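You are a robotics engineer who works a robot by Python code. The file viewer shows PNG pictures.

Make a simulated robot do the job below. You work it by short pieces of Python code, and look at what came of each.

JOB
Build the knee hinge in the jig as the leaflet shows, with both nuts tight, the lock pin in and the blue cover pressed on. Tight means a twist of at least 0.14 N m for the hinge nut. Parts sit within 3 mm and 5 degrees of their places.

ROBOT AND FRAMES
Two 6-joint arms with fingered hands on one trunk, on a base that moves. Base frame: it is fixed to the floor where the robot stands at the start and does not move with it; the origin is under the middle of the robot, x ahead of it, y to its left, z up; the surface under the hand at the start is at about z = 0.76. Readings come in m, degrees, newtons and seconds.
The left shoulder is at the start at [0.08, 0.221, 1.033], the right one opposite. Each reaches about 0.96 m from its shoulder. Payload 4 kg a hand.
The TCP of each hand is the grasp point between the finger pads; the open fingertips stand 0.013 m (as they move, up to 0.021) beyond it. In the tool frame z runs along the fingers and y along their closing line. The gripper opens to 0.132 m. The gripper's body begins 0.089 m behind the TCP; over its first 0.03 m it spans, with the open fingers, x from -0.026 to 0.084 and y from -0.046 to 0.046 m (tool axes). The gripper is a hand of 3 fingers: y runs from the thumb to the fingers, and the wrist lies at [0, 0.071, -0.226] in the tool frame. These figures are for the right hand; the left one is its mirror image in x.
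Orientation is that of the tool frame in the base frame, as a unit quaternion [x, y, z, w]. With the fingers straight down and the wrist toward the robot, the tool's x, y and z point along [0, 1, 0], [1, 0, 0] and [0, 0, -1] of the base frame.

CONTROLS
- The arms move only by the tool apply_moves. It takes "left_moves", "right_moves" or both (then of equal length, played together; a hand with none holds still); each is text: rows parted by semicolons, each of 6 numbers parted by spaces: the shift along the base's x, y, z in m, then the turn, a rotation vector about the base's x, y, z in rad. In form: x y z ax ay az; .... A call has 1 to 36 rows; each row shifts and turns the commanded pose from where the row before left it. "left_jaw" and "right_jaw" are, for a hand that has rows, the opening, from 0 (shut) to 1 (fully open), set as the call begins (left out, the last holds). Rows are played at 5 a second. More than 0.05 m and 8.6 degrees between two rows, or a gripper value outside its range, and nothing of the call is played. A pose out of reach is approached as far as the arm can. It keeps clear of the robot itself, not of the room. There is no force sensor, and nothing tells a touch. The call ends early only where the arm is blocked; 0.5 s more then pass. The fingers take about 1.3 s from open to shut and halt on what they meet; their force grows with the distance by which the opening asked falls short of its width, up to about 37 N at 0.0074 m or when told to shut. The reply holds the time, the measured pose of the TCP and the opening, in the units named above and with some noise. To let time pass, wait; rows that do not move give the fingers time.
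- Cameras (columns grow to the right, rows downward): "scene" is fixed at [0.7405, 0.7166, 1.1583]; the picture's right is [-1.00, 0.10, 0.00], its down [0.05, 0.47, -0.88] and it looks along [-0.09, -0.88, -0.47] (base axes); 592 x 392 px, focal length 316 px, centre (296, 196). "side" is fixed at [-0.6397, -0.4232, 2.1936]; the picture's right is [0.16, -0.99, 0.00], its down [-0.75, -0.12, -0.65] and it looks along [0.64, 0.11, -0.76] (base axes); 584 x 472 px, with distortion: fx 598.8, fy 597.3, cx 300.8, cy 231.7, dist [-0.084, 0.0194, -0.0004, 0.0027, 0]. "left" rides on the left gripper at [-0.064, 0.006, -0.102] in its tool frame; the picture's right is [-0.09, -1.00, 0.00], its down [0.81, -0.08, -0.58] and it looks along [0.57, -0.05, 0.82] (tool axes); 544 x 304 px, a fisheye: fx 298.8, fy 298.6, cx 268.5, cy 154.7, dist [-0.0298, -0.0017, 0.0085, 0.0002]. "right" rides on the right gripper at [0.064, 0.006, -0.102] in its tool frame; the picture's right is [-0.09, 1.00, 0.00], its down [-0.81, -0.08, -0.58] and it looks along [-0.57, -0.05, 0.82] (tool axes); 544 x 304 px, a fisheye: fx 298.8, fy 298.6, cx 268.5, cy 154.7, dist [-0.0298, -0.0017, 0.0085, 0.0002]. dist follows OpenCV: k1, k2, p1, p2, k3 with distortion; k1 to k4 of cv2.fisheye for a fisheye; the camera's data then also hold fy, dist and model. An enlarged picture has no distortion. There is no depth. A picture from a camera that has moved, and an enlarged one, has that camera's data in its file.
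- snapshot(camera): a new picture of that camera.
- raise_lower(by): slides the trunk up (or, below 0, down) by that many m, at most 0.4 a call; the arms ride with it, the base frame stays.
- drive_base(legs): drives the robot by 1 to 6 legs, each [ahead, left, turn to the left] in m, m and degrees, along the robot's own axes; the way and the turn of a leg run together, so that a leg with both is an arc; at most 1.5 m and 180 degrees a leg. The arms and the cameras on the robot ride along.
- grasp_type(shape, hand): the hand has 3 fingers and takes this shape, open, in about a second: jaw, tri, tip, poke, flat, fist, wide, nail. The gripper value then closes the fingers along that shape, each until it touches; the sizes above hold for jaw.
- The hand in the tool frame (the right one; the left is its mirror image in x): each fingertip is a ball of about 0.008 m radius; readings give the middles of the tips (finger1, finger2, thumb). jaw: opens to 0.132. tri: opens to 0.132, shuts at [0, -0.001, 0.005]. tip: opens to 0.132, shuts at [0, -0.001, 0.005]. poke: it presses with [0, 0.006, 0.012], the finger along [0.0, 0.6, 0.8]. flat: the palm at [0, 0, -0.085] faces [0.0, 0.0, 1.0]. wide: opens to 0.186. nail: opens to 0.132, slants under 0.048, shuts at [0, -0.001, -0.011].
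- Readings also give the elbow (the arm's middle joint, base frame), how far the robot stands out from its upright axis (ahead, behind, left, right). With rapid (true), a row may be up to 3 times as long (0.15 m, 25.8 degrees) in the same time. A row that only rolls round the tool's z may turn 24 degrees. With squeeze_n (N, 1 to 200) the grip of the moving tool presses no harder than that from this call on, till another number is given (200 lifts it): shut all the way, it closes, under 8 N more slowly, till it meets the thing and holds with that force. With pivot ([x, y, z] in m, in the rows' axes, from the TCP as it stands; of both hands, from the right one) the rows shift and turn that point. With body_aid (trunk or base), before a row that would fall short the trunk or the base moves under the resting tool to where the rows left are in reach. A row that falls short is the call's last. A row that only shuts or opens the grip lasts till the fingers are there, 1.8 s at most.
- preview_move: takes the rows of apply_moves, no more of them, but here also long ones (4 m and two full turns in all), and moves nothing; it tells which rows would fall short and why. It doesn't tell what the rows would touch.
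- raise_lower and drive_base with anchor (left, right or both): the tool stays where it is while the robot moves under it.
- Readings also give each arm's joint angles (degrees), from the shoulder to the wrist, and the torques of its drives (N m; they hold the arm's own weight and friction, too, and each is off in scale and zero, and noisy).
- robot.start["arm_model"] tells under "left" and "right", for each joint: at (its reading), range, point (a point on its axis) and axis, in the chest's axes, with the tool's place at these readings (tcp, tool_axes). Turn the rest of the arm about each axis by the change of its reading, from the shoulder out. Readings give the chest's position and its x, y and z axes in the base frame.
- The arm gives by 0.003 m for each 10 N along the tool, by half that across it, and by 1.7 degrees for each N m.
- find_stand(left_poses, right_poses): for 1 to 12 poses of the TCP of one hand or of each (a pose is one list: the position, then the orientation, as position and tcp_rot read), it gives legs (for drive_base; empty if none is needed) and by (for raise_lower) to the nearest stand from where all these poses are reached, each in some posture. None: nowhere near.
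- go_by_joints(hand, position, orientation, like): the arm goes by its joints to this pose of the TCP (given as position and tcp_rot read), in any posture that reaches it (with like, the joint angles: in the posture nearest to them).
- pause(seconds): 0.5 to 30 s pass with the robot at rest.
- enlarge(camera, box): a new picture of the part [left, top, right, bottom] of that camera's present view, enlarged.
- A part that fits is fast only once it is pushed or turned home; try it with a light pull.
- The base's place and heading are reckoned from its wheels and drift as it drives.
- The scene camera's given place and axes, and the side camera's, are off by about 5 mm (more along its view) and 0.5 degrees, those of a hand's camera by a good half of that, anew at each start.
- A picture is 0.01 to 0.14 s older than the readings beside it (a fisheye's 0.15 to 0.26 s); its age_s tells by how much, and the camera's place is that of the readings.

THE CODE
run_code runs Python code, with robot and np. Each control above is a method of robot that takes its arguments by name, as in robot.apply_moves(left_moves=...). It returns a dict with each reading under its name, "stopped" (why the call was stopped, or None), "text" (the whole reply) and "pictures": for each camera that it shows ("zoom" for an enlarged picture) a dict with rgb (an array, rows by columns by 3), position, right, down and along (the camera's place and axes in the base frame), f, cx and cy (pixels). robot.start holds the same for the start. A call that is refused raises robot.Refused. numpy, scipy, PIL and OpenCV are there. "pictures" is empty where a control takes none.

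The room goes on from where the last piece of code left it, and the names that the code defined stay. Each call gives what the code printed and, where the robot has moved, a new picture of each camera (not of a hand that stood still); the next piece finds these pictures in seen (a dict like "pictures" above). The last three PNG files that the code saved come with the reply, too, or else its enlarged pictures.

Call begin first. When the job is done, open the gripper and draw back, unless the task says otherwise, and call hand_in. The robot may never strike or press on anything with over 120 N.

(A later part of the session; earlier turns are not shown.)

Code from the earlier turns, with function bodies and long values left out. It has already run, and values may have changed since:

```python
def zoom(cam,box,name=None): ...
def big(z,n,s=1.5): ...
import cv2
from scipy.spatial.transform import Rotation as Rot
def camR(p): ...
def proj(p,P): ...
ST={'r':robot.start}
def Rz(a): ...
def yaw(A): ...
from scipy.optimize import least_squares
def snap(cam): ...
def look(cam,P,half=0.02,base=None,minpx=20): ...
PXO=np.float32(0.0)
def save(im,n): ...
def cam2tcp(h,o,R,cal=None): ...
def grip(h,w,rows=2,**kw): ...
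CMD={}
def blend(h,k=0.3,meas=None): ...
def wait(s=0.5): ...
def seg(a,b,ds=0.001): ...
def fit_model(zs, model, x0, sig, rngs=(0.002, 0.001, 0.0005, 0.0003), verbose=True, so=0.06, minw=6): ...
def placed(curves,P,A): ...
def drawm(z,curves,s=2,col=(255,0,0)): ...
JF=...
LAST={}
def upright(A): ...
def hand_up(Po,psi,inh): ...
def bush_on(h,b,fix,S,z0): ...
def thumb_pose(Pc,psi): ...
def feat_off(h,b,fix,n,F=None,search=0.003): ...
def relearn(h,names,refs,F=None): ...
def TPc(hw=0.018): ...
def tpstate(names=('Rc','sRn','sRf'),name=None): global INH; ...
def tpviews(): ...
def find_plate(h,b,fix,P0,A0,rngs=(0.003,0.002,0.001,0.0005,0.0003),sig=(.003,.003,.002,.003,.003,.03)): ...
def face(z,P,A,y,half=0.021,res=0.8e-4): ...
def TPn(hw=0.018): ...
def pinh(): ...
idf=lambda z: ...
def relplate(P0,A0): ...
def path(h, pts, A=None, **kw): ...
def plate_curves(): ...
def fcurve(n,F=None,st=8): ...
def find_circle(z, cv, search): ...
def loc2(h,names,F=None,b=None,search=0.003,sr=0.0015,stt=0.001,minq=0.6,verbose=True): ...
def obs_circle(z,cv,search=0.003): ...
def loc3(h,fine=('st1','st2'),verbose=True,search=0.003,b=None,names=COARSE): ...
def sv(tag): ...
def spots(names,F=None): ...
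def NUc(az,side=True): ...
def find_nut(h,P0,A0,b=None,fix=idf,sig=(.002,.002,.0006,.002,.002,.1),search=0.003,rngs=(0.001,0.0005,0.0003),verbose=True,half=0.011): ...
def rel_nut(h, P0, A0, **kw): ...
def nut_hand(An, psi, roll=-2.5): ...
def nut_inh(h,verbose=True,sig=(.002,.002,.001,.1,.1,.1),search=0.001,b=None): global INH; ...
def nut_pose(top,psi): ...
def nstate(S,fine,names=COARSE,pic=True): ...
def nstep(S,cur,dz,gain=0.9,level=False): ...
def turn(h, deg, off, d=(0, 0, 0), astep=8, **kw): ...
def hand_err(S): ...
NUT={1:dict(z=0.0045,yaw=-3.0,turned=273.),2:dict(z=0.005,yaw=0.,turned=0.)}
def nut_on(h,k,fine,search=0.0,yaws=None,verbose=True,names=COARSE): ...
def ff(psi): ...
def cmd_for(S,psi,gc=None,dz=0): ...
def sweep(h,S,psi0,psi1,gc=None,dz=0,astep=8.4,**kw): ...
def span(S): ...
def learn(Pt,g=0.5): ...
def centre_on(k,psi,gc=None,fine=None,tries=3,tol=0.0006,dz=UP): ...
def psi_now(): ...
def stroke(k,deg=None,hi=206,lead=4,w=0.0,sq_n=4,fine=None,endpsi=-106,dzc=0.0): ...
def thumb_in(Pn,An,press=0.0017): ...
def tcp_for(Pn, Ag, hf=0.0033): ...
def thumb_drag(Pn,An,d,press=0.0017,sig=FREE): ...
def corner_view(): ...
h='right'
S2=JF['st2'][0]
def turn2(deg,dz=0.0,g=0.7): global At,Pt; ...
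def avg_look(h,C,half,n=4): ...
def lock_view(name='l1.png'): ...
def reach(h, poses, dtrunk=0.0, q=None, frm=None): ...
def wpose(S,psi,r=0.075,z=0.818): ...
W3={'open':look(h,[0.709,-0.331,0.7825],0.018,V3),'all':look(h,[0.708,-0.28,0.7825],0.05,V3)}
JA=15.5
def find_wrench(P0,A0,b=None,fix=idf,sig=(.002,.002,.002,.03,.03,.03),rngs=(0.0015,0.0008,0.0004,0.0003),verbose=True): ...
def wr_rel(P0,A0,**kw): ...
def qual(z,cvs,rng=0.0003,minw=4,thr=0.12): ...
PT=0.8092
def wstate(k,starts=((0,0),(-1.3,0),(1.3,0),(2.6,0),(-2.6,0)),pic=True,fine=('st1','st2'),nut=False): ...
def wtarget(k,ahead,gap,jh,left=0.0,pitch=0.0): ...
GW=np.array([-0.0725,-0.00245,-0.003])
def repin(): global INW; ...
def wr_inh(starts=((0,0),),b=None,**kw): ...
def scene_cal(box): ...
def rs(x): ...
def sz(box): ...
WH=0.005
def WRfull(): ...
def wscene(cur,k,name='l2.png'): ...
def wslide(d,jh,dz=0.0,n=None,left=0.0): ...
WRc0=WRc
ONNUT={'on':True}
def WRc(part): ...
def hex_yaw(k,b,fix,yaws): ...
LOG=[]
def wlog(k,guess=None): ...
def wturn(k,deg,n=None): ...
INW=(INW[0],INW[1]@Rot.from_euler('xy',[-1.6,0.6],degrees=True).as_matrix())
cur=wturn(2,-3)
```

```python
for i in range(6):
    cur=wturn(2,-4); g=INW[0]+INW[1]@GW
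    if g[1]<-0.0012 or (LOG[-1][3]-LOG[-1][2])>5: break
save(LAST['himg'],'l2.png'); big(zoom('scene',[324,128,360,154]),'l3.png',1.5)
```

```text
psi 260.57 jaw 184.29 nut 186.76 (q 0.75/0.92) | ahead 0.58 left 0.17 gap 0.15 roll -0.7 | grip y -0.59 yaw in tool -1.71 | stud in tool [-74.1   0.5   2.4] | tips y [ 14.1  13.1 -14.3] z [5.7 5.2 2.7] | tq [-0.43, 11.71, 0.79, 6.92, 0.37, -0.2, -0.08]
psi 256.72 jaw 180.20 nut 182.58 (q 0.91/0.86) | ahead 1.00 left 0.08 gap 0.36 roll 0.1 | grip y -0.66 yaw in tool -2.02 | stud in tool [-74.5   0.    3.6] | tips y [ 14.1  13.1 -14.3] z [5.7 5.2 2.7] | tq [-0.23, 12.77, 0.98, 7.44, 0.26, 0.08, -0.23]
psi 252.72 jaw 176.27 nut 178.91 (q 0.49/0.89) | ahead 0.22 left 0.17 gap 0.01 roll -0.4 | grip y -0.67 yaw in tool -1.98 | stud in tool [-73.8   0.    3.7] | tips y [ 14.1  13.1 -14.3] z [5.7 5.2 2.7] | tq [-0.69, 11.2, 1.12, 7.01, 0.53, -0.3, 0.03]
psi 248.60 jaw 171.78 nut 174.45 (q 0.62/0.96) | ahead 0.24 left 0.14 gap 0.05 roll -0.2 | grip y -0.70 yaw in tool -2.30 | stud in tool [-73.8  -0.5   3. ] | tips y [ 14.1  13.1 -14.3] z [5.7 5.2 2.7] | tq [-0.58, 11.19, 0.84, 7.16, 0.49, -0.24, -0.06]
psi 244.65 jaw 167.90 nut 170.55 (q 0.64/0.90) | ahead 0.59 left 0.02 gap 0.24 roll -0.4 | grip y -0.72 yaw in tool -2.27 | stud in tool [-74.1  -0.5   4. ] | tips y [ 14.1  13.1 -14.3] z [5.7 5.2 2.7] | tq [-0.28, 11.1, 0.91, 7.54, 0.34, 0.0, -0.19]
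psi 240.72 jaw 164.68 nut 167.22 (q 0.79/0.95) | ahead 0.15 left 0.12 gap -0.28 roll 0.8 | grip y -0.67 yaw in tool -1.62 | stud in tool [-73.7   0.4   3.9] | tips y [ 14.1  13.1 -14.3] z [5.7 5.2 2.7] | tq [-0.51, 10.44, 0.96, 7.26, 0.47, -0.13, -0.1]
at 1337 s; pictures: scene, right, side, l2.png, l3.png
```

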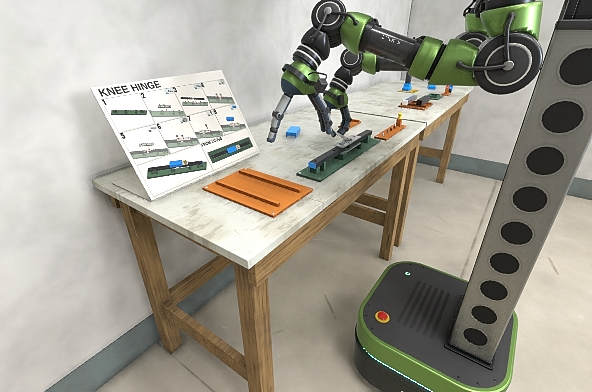

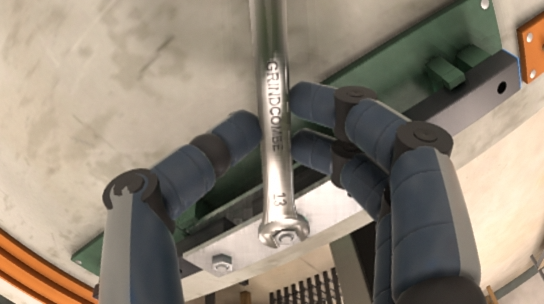

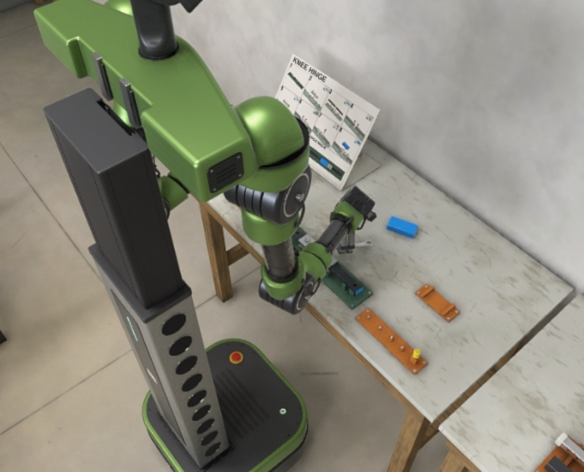

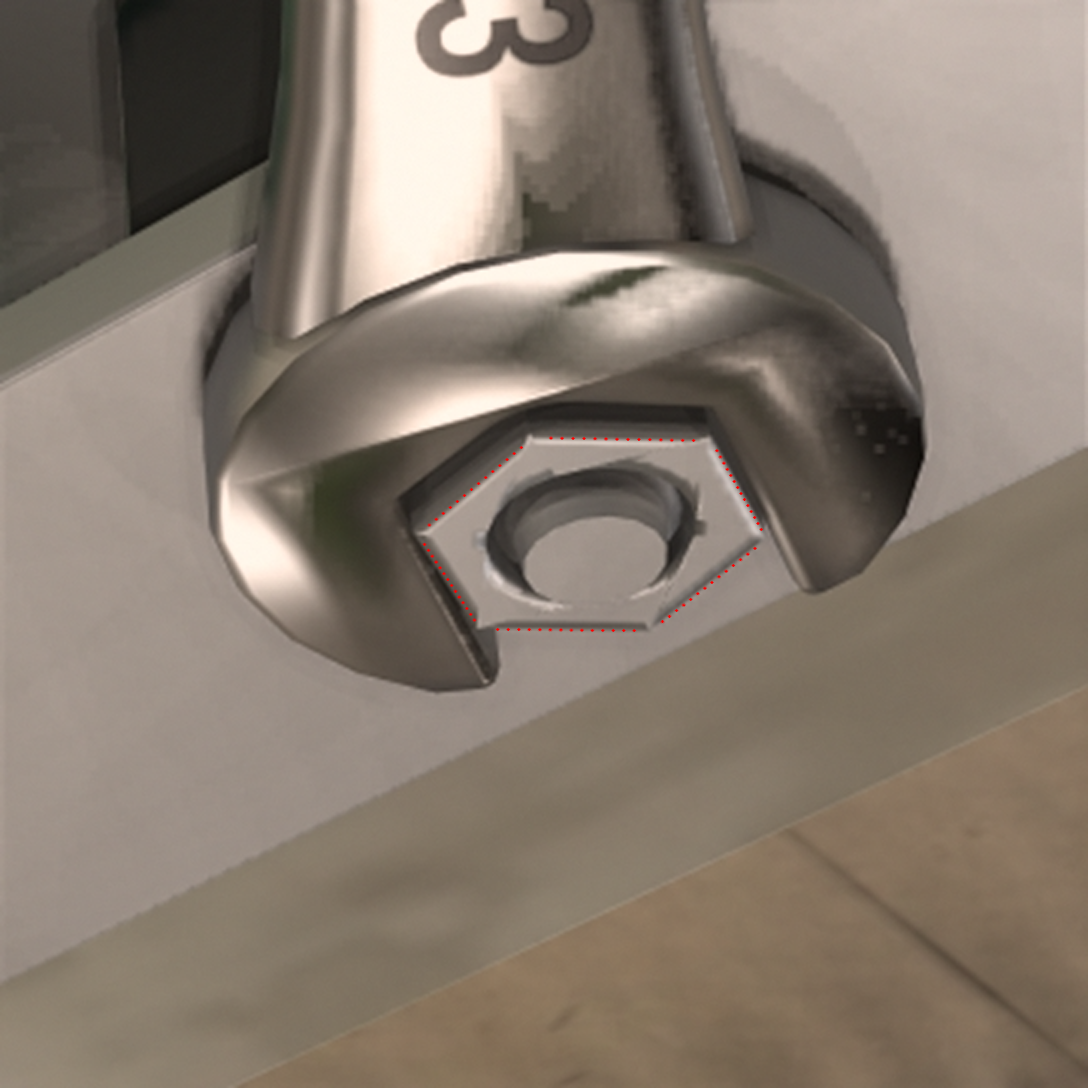

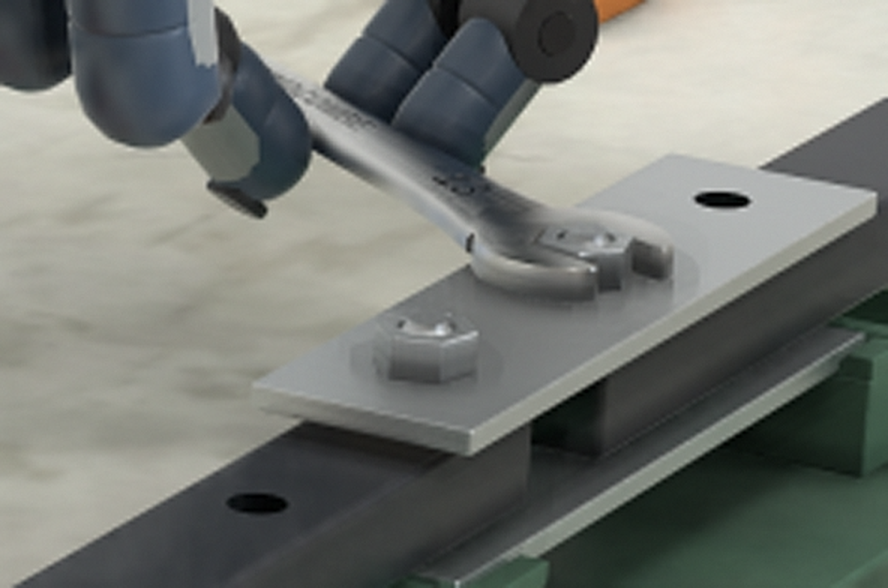

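```python
for i in range(4):
    cur=wturn(2,-3.6); g=INW[0]+INW[1]@GW
    if g[1]<-0.0012 or (LOG[-1][3]-LOG[-1][2])>5: break
save(LAST['himg'],'l2.png'); big(zoom('scene',[324,124,366,154]),'l3.png',1.5)
```

```text
psi 237.05 jaw 160.32 nut 163.44 (q 0.87/0.94) | ahead 0.44 left 0.05 gap -0.15 roll 0.7 | grip y -0.80 yaw in tool -2.21 | stud in tool [-74.   -0.5   2.6] | tips y [ 14.1  13.1 -14.3] z [5.7 5.2 2.7] | tq [-0.07, 10.61, 0.7, 7.45, 0.14, 0.05, -0.19]
psi 233.38 jaw 156.66 nut 159.73 (q 0.77/0.90) | ahead 1.08 left -0.03 gap 0.23 roll 0.9 | grip y -0.68 yaw in tool -2.24 | stud in tool [-74.6  -0.4   3.9] | tips y [ 13.9  13.5 -14. ] z [5.8 5.3 3.4] | tq [0.43, 11.26, 0.79, 7.5, -0.08, 0.27, -0.31]
psi 230.22 jaw 153.14 nut 156.12 (q 0.62/0.83) | ahead 0.70 left 0.04 gap -0.12 roll 1.0 | grip y -0.80 yaw in tool -2.64 | stud in tool [-74.2  -1.    3.9] | tips y [ 13.1  13.5 -14.2] z [5.4 5.3 3.9] | tq [-0.52, 9.71, 0.91, 7.57, 0.18, -0.03, -0.13]
psi 226.58 jaw 149.88 nut 152.86 (q 0.60/0.83) | ahead -0.02 left 0.09 gap -1.15 roll 5.0 | grip y -0.92 yaw in tool -2.33 | stud in tool [-73.6  -1.    3.5] | tips y [ 13.1  13.5 -13.8] z [5.4 5.3 3.5] | tq [-0.67, 8.26, 0.94, 7.03, 0.28, -0.28, -0.06]
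at 1344 s; pictures: scene, right, side, l2.png, l3.png
```

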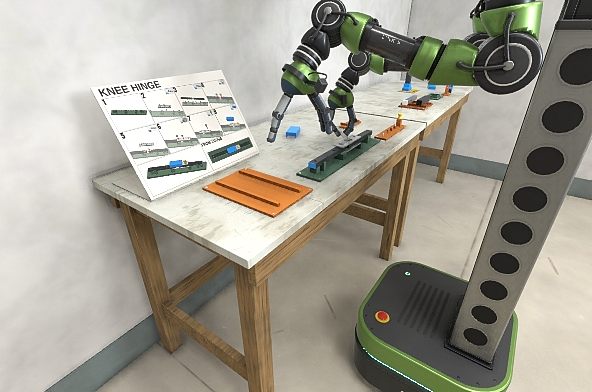

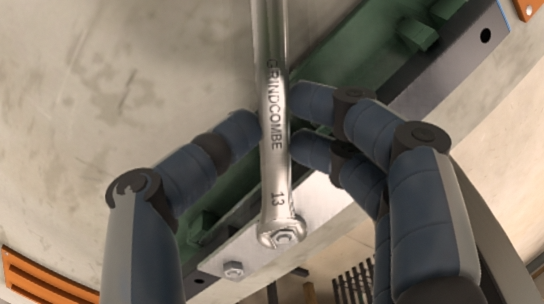

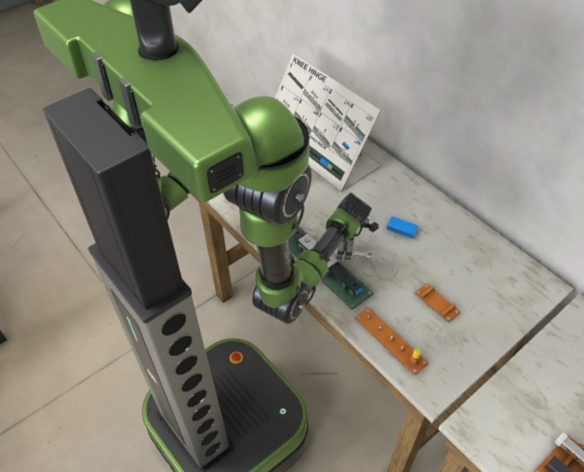

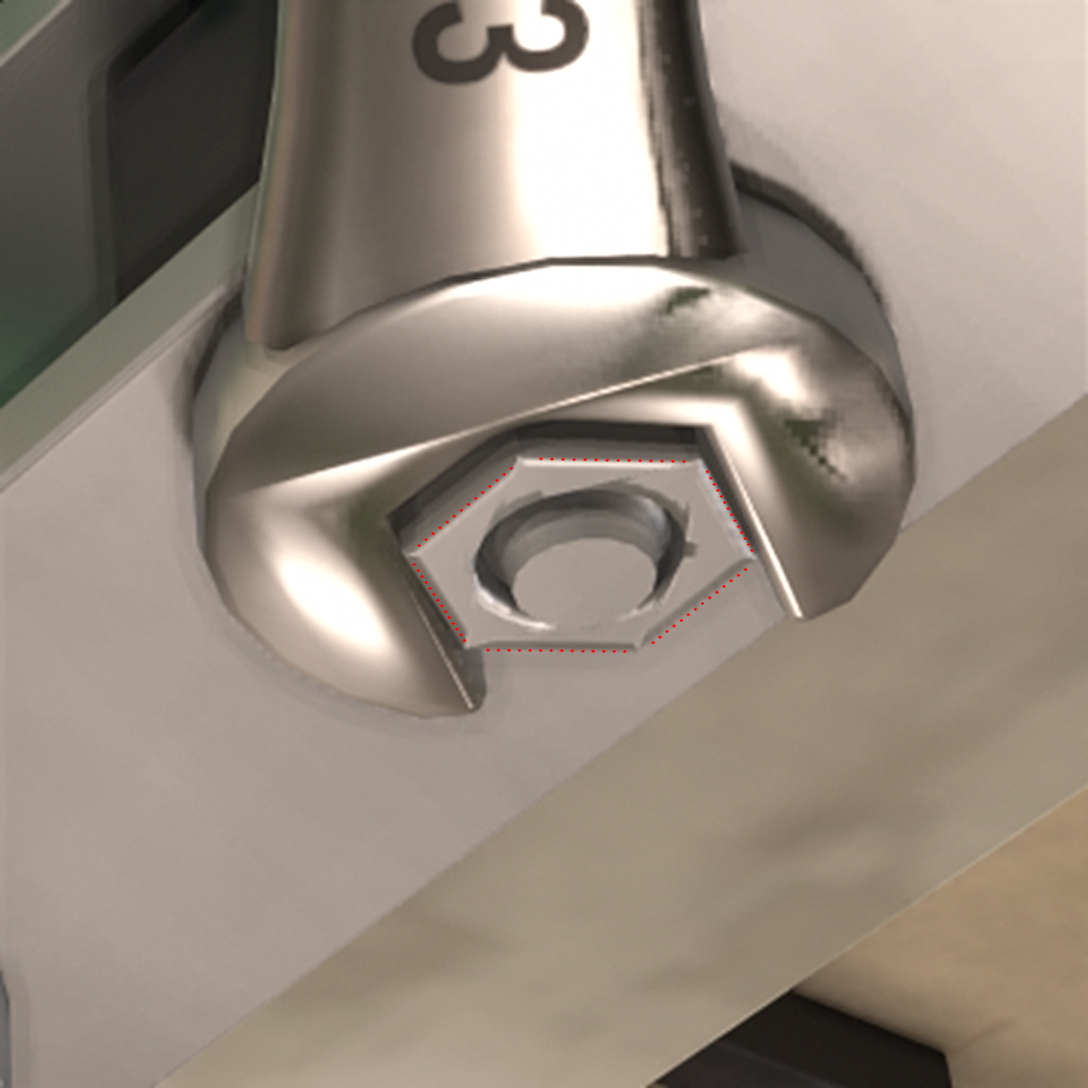

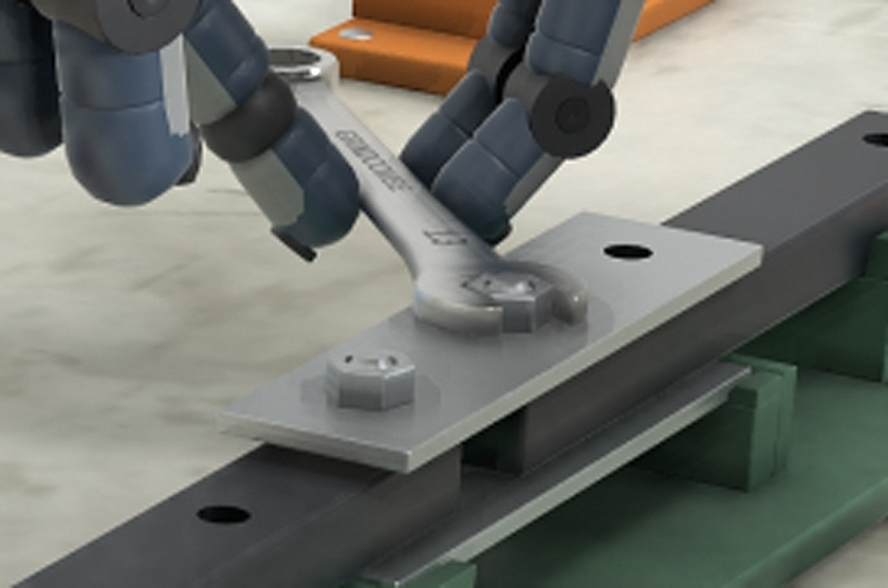

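```python
cur=wturn(2,3.0); NUT[2]['yaw']=(LOG[-1][3]+30)%60-30; NUT[2]['z']-=42/360*0.00125; jh=LOG[-1][3]
wslide(-0.017,jh,dz=0.0008,n=10); ONNUT['on']=False
cur=wstate(2,pic=False)
Pt,At=LAST['hand']; off=At.T@(np.r_[S2[:2],Pt[2]]-Pt); turn(h,60,off,d=(0,0,0.001),astep=4); wait()
cur=wstate(2); wscene(cur,2)
```

```text
psi 229.20 jaw 152.39 nut 153.10 (q 0.58/0.99) | ahead 0.28 left 0.15 gap -0.75 roll 5.1 | grip y -0.27 yaw in tool -2.38 | stud in tool [-73.9  -0.3   3.4] | tips y [ 14.3  13.9 -13.8] z [6.4 5.5 3.5] | tq [-0.49, 10.26, 0.94, 7.72, 0.2, 0.25, -0.2]
loc ['lock', 'Lb', 'Rc', 'st1', 'st2'] {'st1': 0.84, 'st2': 0.89} rot [-0.09  0.05  0.11] t [ 0.08  1.22 -0.46] res [0.19 0.09 0.02 0.1  0.08]
wrench q 0.56 head in tool [-73.45  -0.37   4.37] grip [-0.85 -0.31  4.35] yaw in tool -2.03 | world pitch(head up) 1.10 roll 3.97 w 0.0098
  nut from jaw seat: ahead 17.52 left -0.08 | head bottom over plate 2.35 | jaw heading 152.53 (mod 60: -27.47) nut yaw -26.90 | pitch 1.07 roll 4.07 hand psi 229.16
loc ['lock', 'Lc', 'sRf', 'st1', 'st2'] {'st1': 0.98, 'st2': 0.8} rot [-0.04  0.27  0.06] t [ 3.47  1.32 -1.49] res [0.23 0.05 0.05 0.1  0.04]
wrench q 0.50 head in tool [-73.38   0.42   6.93] grip [-0.83 -0.84  4.34] yaw in tool -1.19 | world pitch(head up) -0.51 roll -1.11 w 0.0098
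  nut from jaw seat: ahead 16.93 left -1.31 | head bottom over plate 1.84 | jaw heading 213.81 (mod 60: -26.19) nut yaw -26.90 | pitch -0.24 roll -1.15 hand psi 289.48
at 1353 s; pictures: scene, right, side, l1.png, l2.png
```

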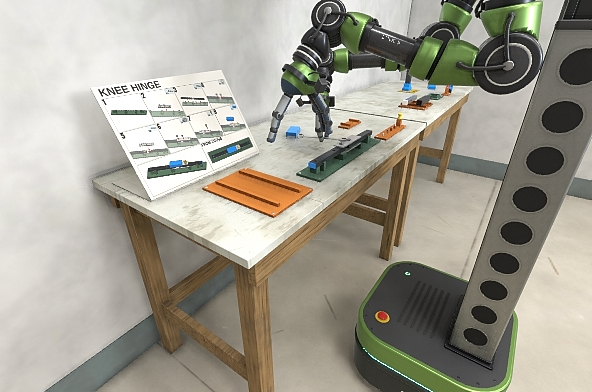

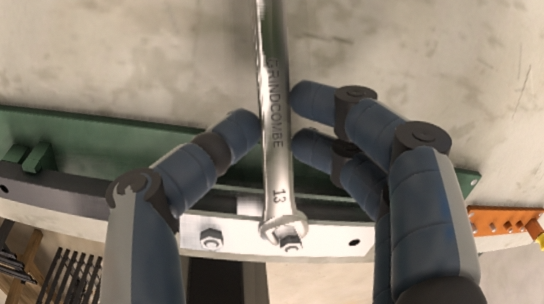

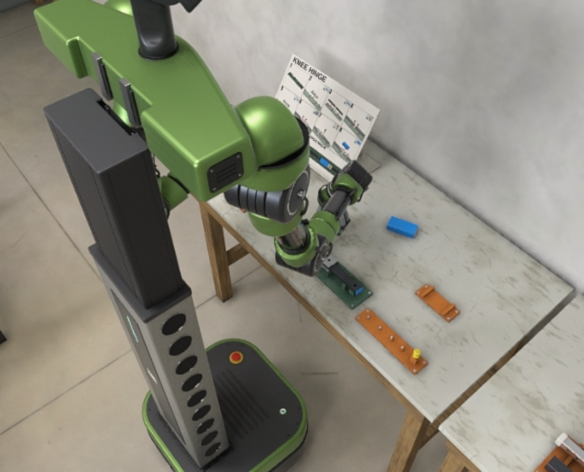

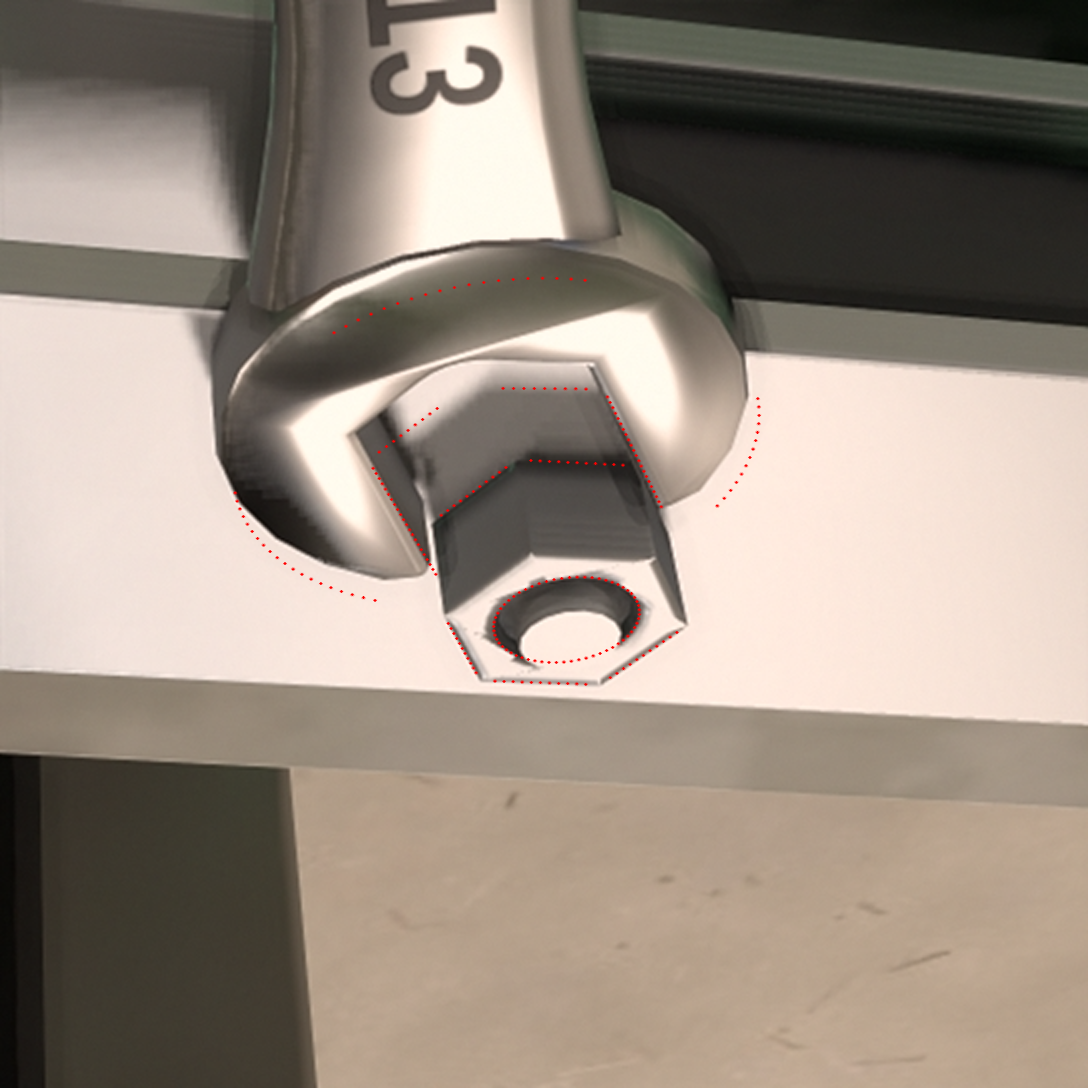

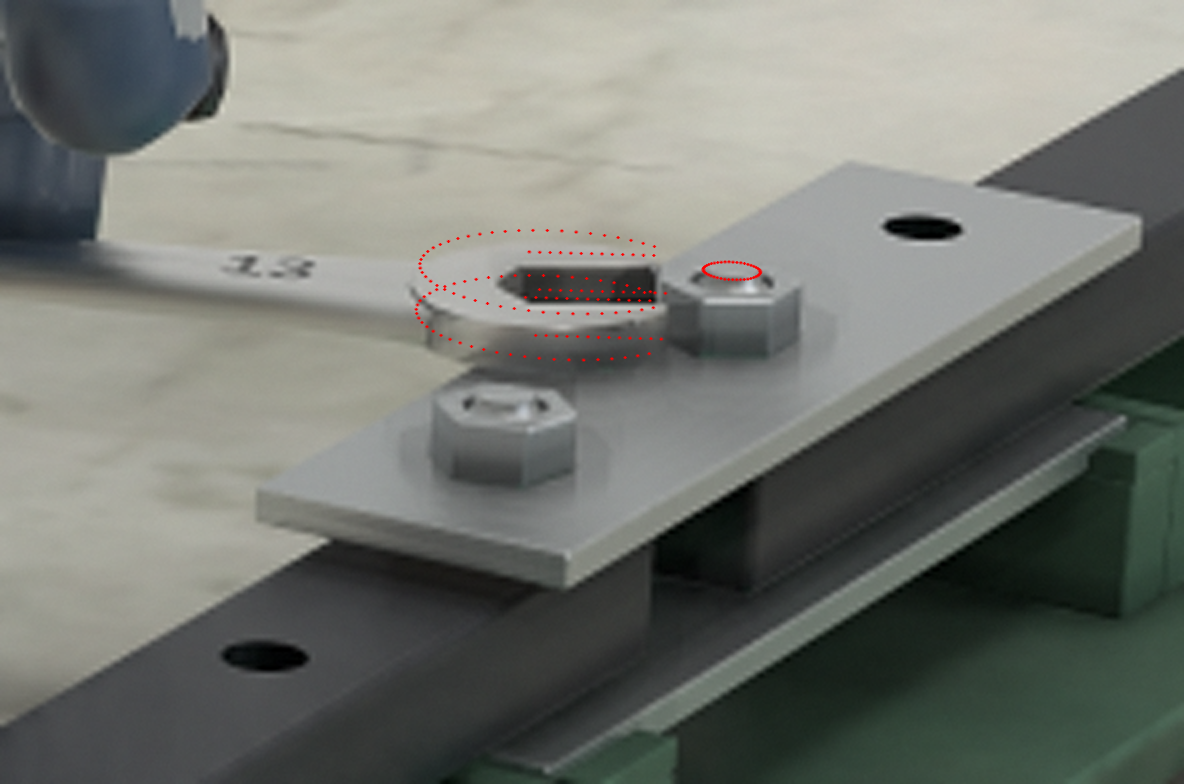

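```python
cur=wstate(2,starts=[(p,r) for p in (0,-1,-2,-3) for r in (0,-3)]); wscene(cur,2); save(LAST['img2'],'l3.png'); print(ST['r']['right_fingertips'],ST['r']['right_width'])
```

```text
loc ['lock', 'Lc', 'sRf', 'st1', 'st2'] {'st1': 0.98, 'st2': 0.87} rot [-0.04  0.27  0.06] t [ 3.47  1.32 -1.48] res [0.22 0.05 0.05 0.1  0.04]
wrench q 0.65 head in tool [-73.18   0.31  10.48] grip [-0.85 -0.87  4.35] yaw in tool -1.15 | world pitch(head up) -3.40 roll 1.63 w 0.0098
  nut from jaw seat: ahead 16.81 left -1.58 | head bottom over plate -1.71 | jaw heading 214.10 (mod 60: -25.90) nut yaw -26.90 | pitch -3.13 roll 1.59 hand psi 289.48
[[0.0121, 0.0151, 0.0055], [-0.0118, 0.0136, 0.0053], [-0.0003, -0.0152, 0.0054]] 0.0098
at 1353 s; pictures: l1.png, l2.png, l3.png
```

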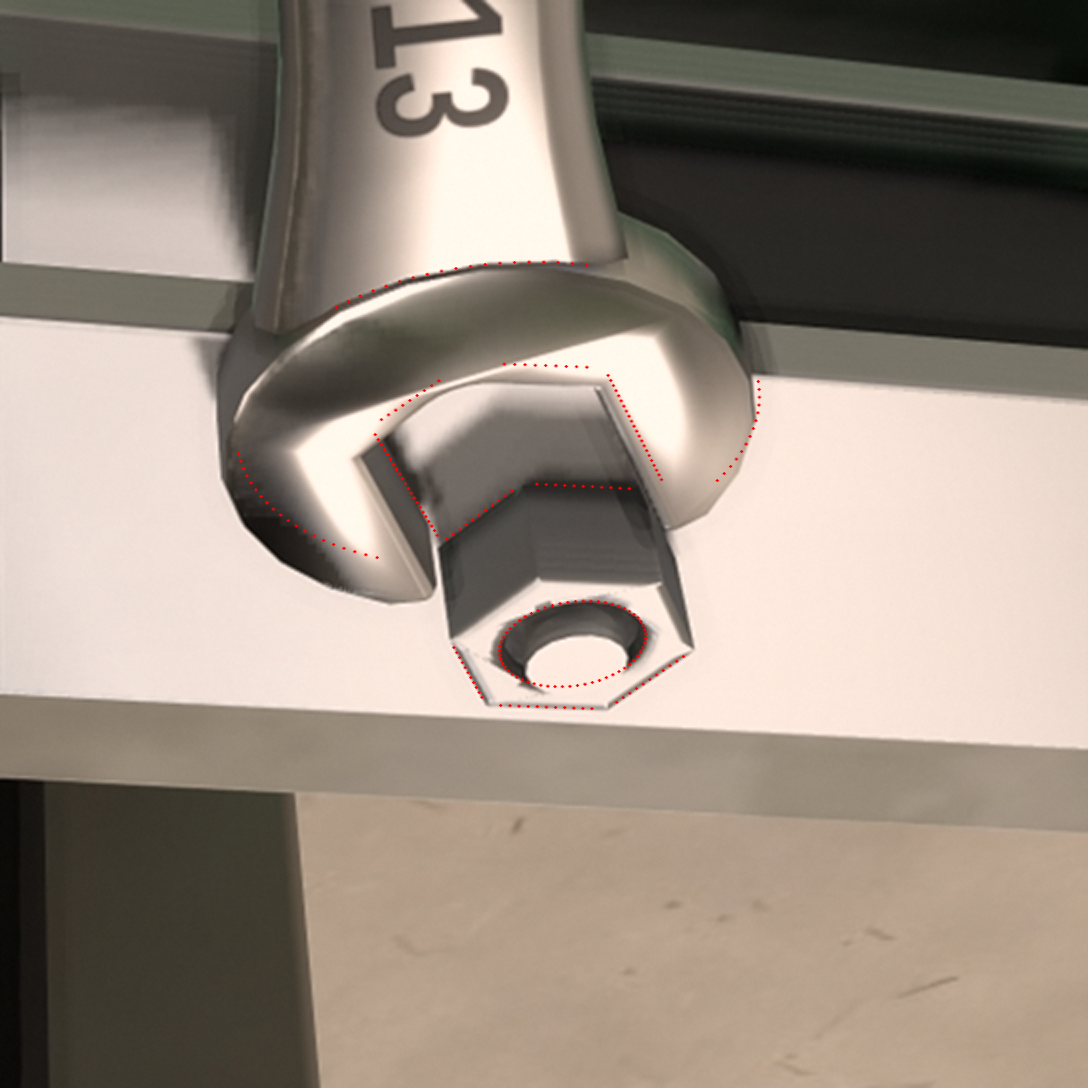

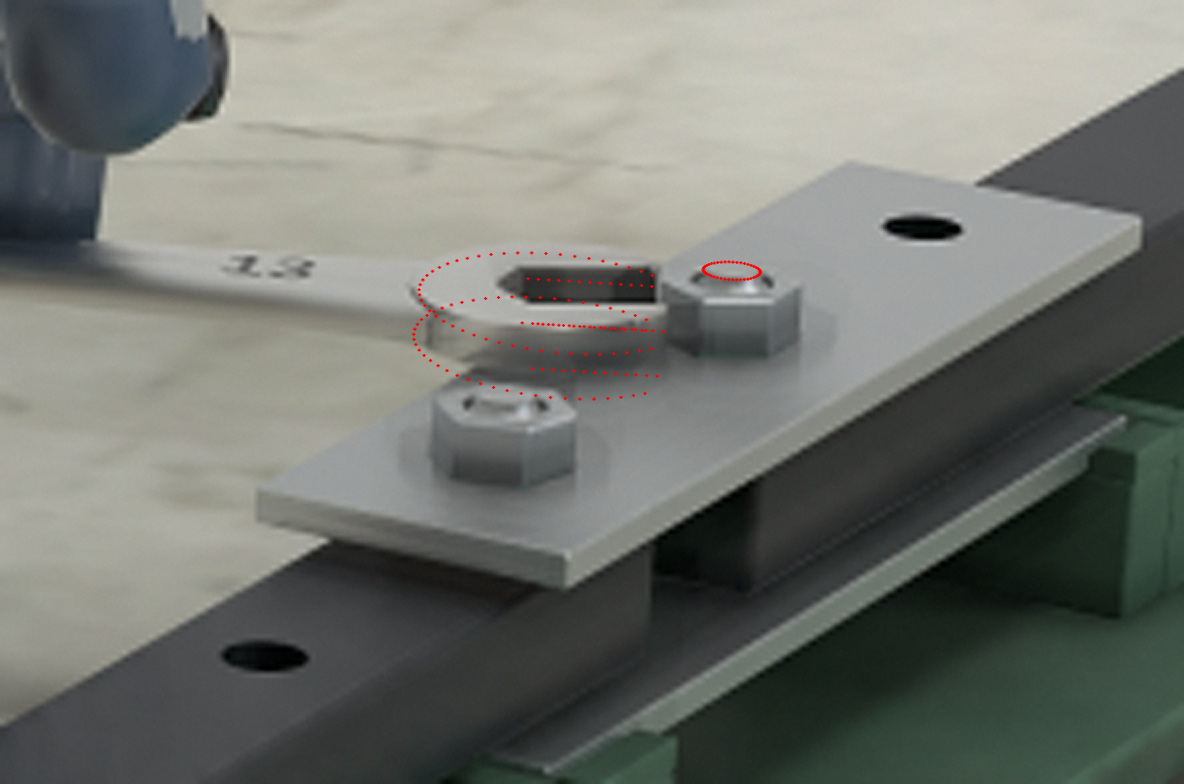

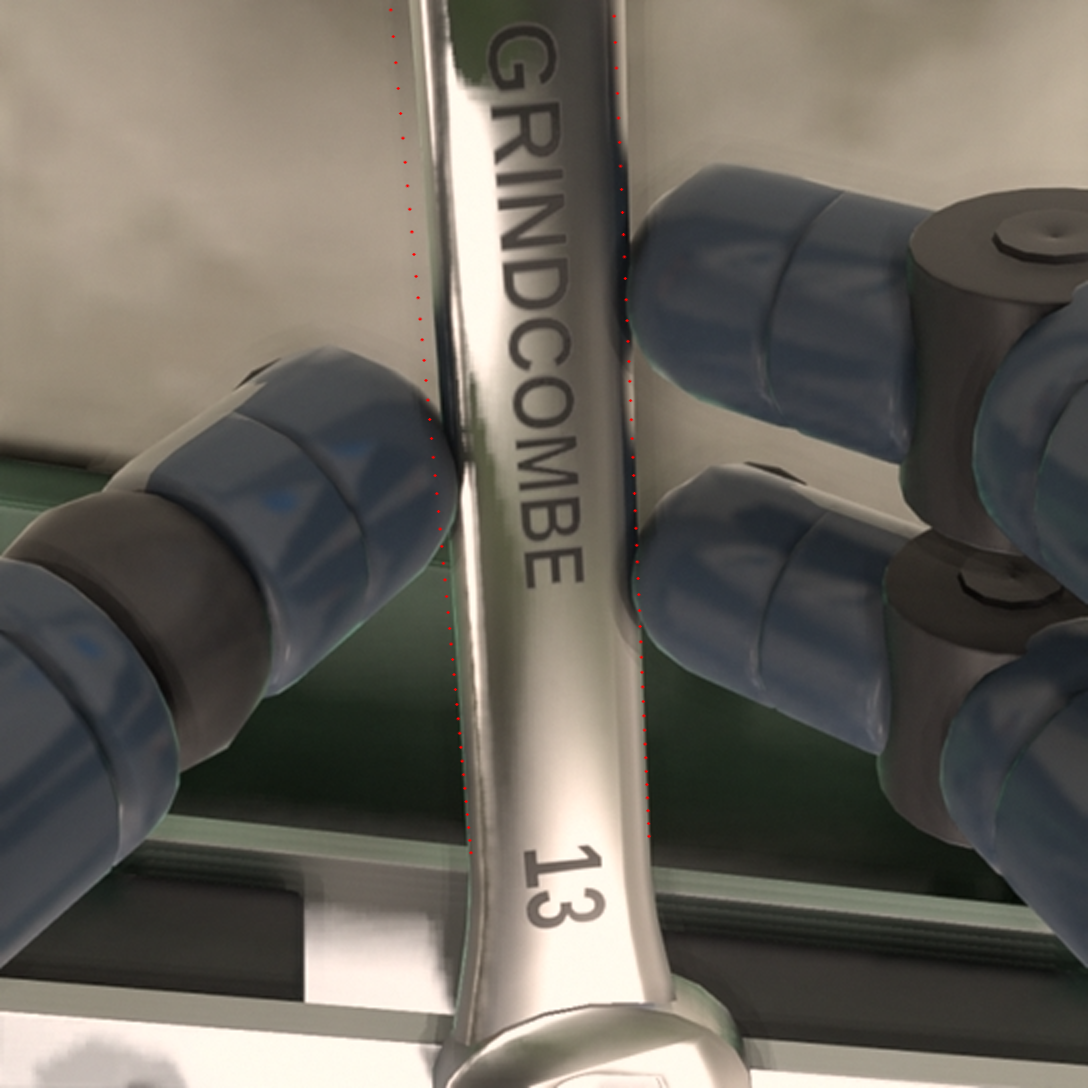

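```python
def wplane(z,P,A,xr,yr,res=0.0001,zz=-0.0004):
    xs=np.arange(xr[0],xr[1],res); ys=np.arange(yr[1],yr[0],-res); X,Y=np.meshgrid(xs,ys); Q=P+np.c_[X.ravel(),Y.ravel(),np.full(X.size,zz)]@A.T
    px=proj(z,Q).astype(np.float32)-PXO; g=cv2.cvtColor(z['rgb'].astype(np.uint8),cv2.COLOR_RGB2GRAY).astype(np.float32)
    return cv2.remap(g,px[:,0].reshape(X.shape),px[:,1].reshape(X.shape),cv2.INTER_CUBIC,borderMode=cv2.BORDER_REPLICATE)
def hp(g): 
    g=np.log(np.maximum(g,1)+20); return cv2.GaussianBlur(g,(0,0),1.2)-cv2.GaussianBlur(g,(0,0),6)
P3=np.array([0.7103,-0.33428,0.7816]); A3=Rz(-89.91)
TP=[]
for xr,yr,src in [((-0.098,-0.088),(-0.0052,0.0),'mid'),((-0.088,-0.078),(-0.005,0.0002),'mid'),((-0.078,-0.069),(-0.0048,0.0004),'mid'),((-0.069,-0.0605),(-0.0047,0.0005),'mid'),((-0.037,-0.0255),(-0.0062,0.0016),'all')]:
    e=0.002; g=hp(wplane(W3[src],P3,A3,(xr[0]-e,xr[1]+e),(yr[0]-e,yr[1]+e)))[20:-20,20:-20]; TP.append((xr,yr,g.copy()))
save(np.hstack([cv2.resize(np.clip(128+t[2]*400,0,255).astype(np.uint8),(t[2].shape[1]*2,150)) for t in TP]),'l3.png')
def text_obs(z,P,A,rng):
    out=[]
    for xr,yr,t in TP:
        g=hp(wplane(z,P,A,(xr[0]-rng-0.002,xr[1]+rng+0.002),(yr[0]-rng-0.002,yr[1]+rng+0.002)))[20:-20,20:-20]
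        m=cv2.matchTemplate(g,t,cv2.TM_CCOEFF_NORMED); _,s,_,(j,i)=cv2.minMaxLoc(m)
        if not(0<i<m.shape[0]-1 and 0<j<m.shape[1]-1): out.append(None); continue
        dj=(m[i,j-1]-m[i,j+1])/(2*(m[i,j-1]-2*s+m[i,j+1])); di=(m[i-1,j]-m[i+1,j])/(2*(m[i-1,j]-2*s+m[i+1,j]))
        c=np.array([np.mean(xr),np.mean(yr),-0.0004]); d=np.array([(j+dj)*1e-4-rng,-((i+di)*1e-4-rng),0]); out.append((c,proj(z,P+A@(c+d))[0],s))
    return out
def wr_inh(starts=None,b=None,verbose=True,rolls=(0,-4,4),**kw):
    global INW
    b=b or snap(h); Pt,At=cam2tcp(h,b['position'],camR(b)); P=Pt+At@INW[0]; A=At@INW[1]
    zh=look(h,P,0.019,b); zs=look(h,P+A@[-0.068,-0.0025,0],0.028,b)
    def pose(x,Ps,As):
        A_=As@Rot.from_rotvec(x[3:6]).as_matrix(); return Ps+As@GW+As@x[:3]-A_@GW,A_
    for rng in (0.005,0.0015,0.001):
        O=[o for o in text_obs(zs,P,A,rng) if o is not None and o[2]>0.45]
        def res(x):
            P_,A_=pose(x,P,A); return np.r_[np.concatenate([(proj(zs,P_+A_@c)[0]-q)/0.4 for c,q,s in O]),x/np.array([.002,.002,.002,1e-4,.05,.05])]
        f=least_squares(res,np.zeros(6),x_scale=1e-3,loss='soft_l1'); P,A=pose(f.x,P,A)
    best=None; T=np.array([0,-0.00245,-0.0004])
    for ro in rolls:
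        def pr(x): 
            A_=A@Rot.from_rotvec([np.radians(ro)+x[0],0,0]).as_matrix(); return P+A@T-A_@T+A@np.r_[x[1:3],0],A_
        try: x,sd=fit_model([zh],lambda x,z:placed(WRc('head'),*pr(x)),np.zeros(3),(.08,.0002,.0002),(0.0007,0.0004,0.0003),verbose=False,minw=4)
        except Exception: continue
        ql=qual(zh,placed(WRc('head'),*pr(x)))
        if best is None or ql>best[0]: best=(ql,pr(np.r_[x[0],0,0]),x)
    ql,(P,A),x=best; LAST['img']=drawm(zh,placed(WRc('head'),P,A)); LAST['img2']=drawm(zs,placed(WRc('shaft'),P,A)); LAST['b']=b
    INW=(At.T@(P-Pt),At.T@A)
    if verbose: print('wrench text',[round(o[2],2) for o in O],'res %.2f'%np.abs(f.fun[:-6]*0.4).max(),'q %.2f'%ql,(x[1:]*1e3).round(2),'head in tool',(INW[0]*1e3).round(2),'grip',((INW[0]+INW[1]@GW)*1e3).round(2),'yaw in tool %.2f roll in tool %.1f'%(np.degrees(np.arctan2(INW[1][1,0],-INW[1][0,0])),-np.degrees(INW[1][2,1])),'w',ST['r'][h+'_width'])
    return P,A,Pt,At,ql
cur=wstate(2); wscene(cur,2)
```

```text
loc ['lock', 'Lc', 'sRf', 'st1', 'st2'] {'st1': 0.98, 'st2': 0.82} rot [-0.04  0.27  0.06] t [ 3.47  1.32 -1.49] res [0.22 0.05 0.05 0.1  0.04]
wrench text [0.76, 0.85, 0.96, 0.98, 0.94] res 0.10 q 0.74 [-0.01 -0.13] head in tool [-72.79  -0.16   8.28] grip [-0.19 -0.49  7.54] yaw in tool -1.86 roll in tool -4.6 w 0.0098
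  nut from jaw seat: ahead 17.53 left -0.75 | head bottom over plate 0.40 | jaw heading 213.02 (mod 60: -26.98) nut yaw -26.90 | pitch 1.10 roll 0.38 hand psi 289.48
at 1353 s; pictures: l3.png, l1.png, l2.png
```

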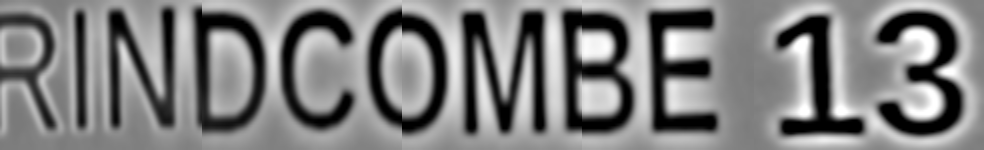

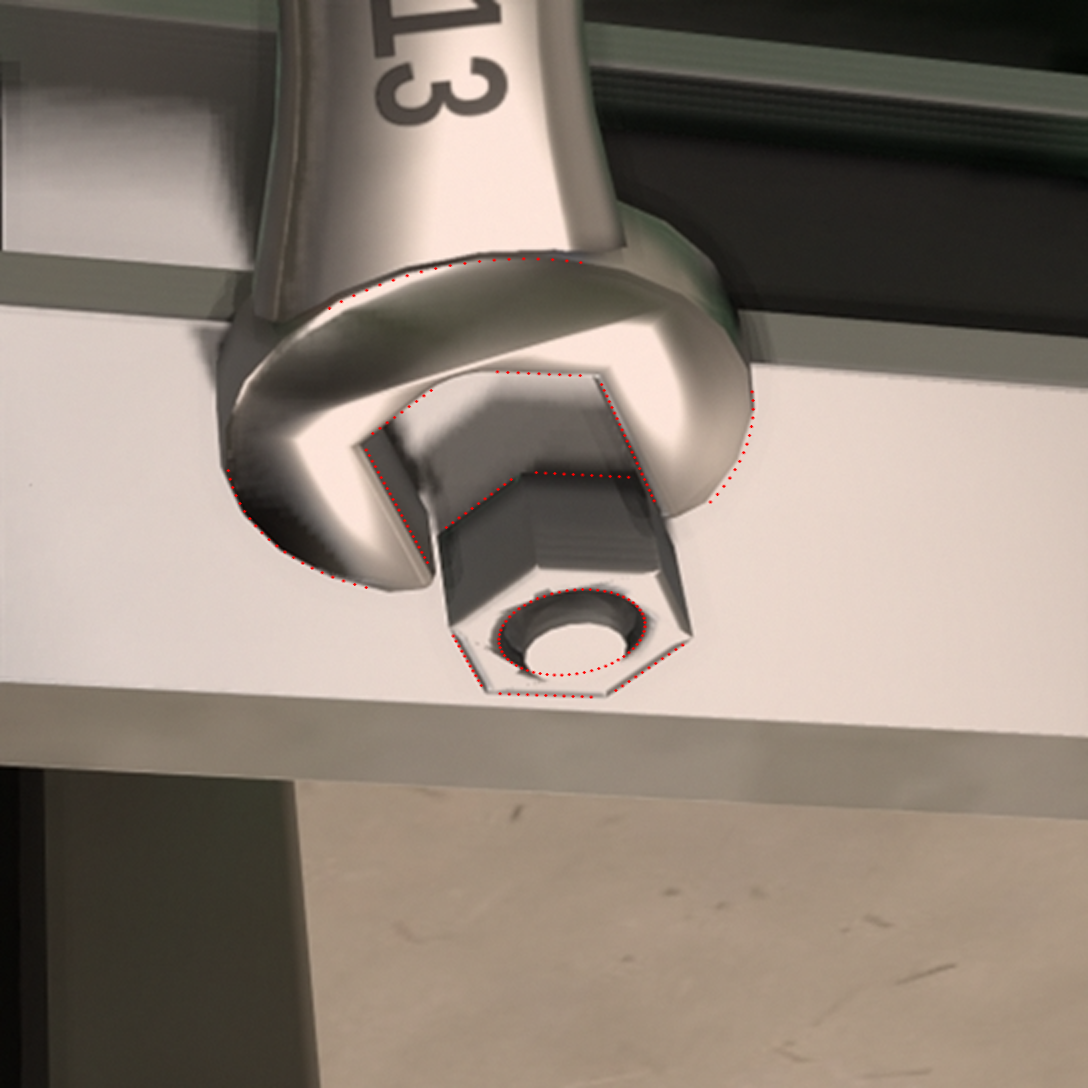

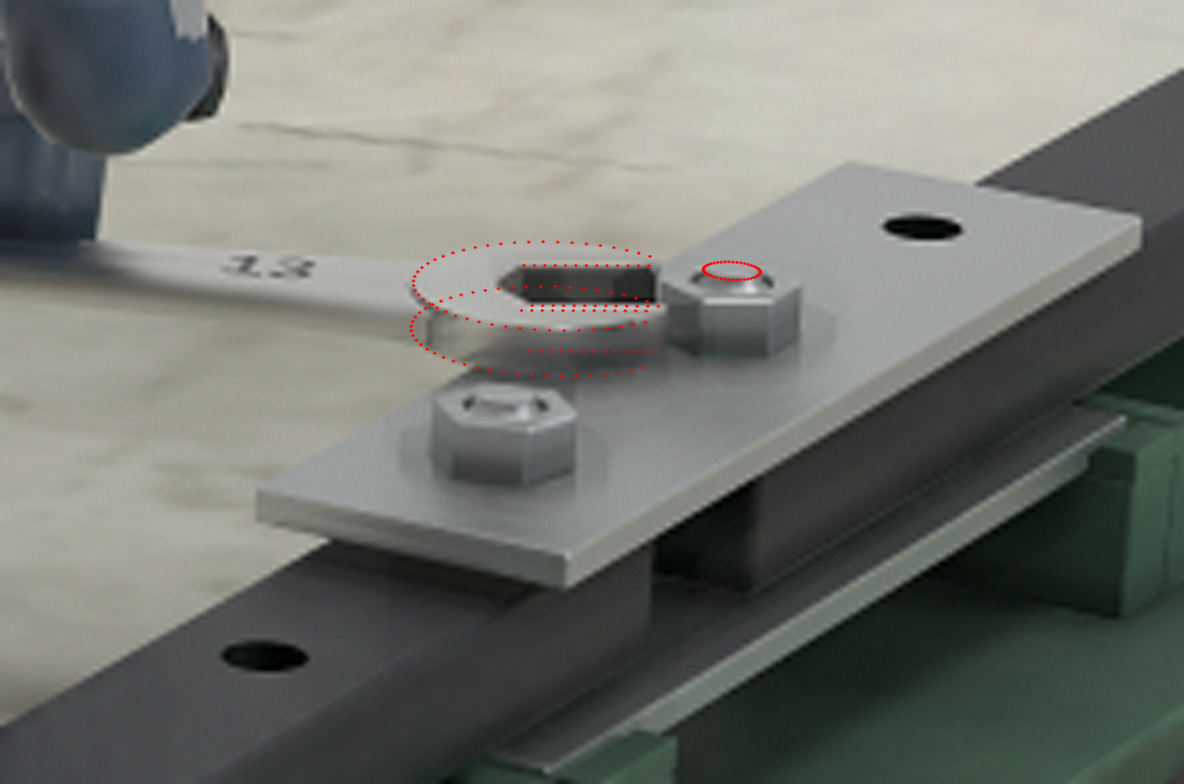

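```python
grip(h,0.007,rows=2,squeeze_n=5); wait(); print(ST['r']['right_fingertips'],ST['r']['right_width'])
cur=wstate(2); wscene(cur,2); save(LAST['img2'],'l3.png')
```

```text
[[0.012, 0.0138, 0.0041], [-0.012, 0.0128, 0.0053], [-0.0003, -0.0135, 0.0032]] 0.0101
loc ['lock', 'sRf', 'st1', 'st2'] {'st1': 0.91, 'st2': 0.82} rot [ 0.07  0.08 -0.19] t [ 3.97  0.67 -0.6 ] res [0.12 0.02 0.01 0.11]
wrench text [0.74, 0.87, 0.96, 0.98, 0.92] res 0.22 q 0.73 [-0.1  -0.16] head in tool [-72.76   0.61   8.34] grip [-0.18 -0.15  6.83] yaw in tool -1.53 roll in tool -4.9 w 0.0101
  nut from jaw seat: ahead 17.99 left -1.82 | head bottom over plate 0.83 | jaw heading 213.13 (mod 60: -26.87) nut yaw -26.90 | pitch 0.31 roll 0.00 hand psi 289.19
at 1354 s; pictures: scene, side, l1.png, l2.png, l3.png
```

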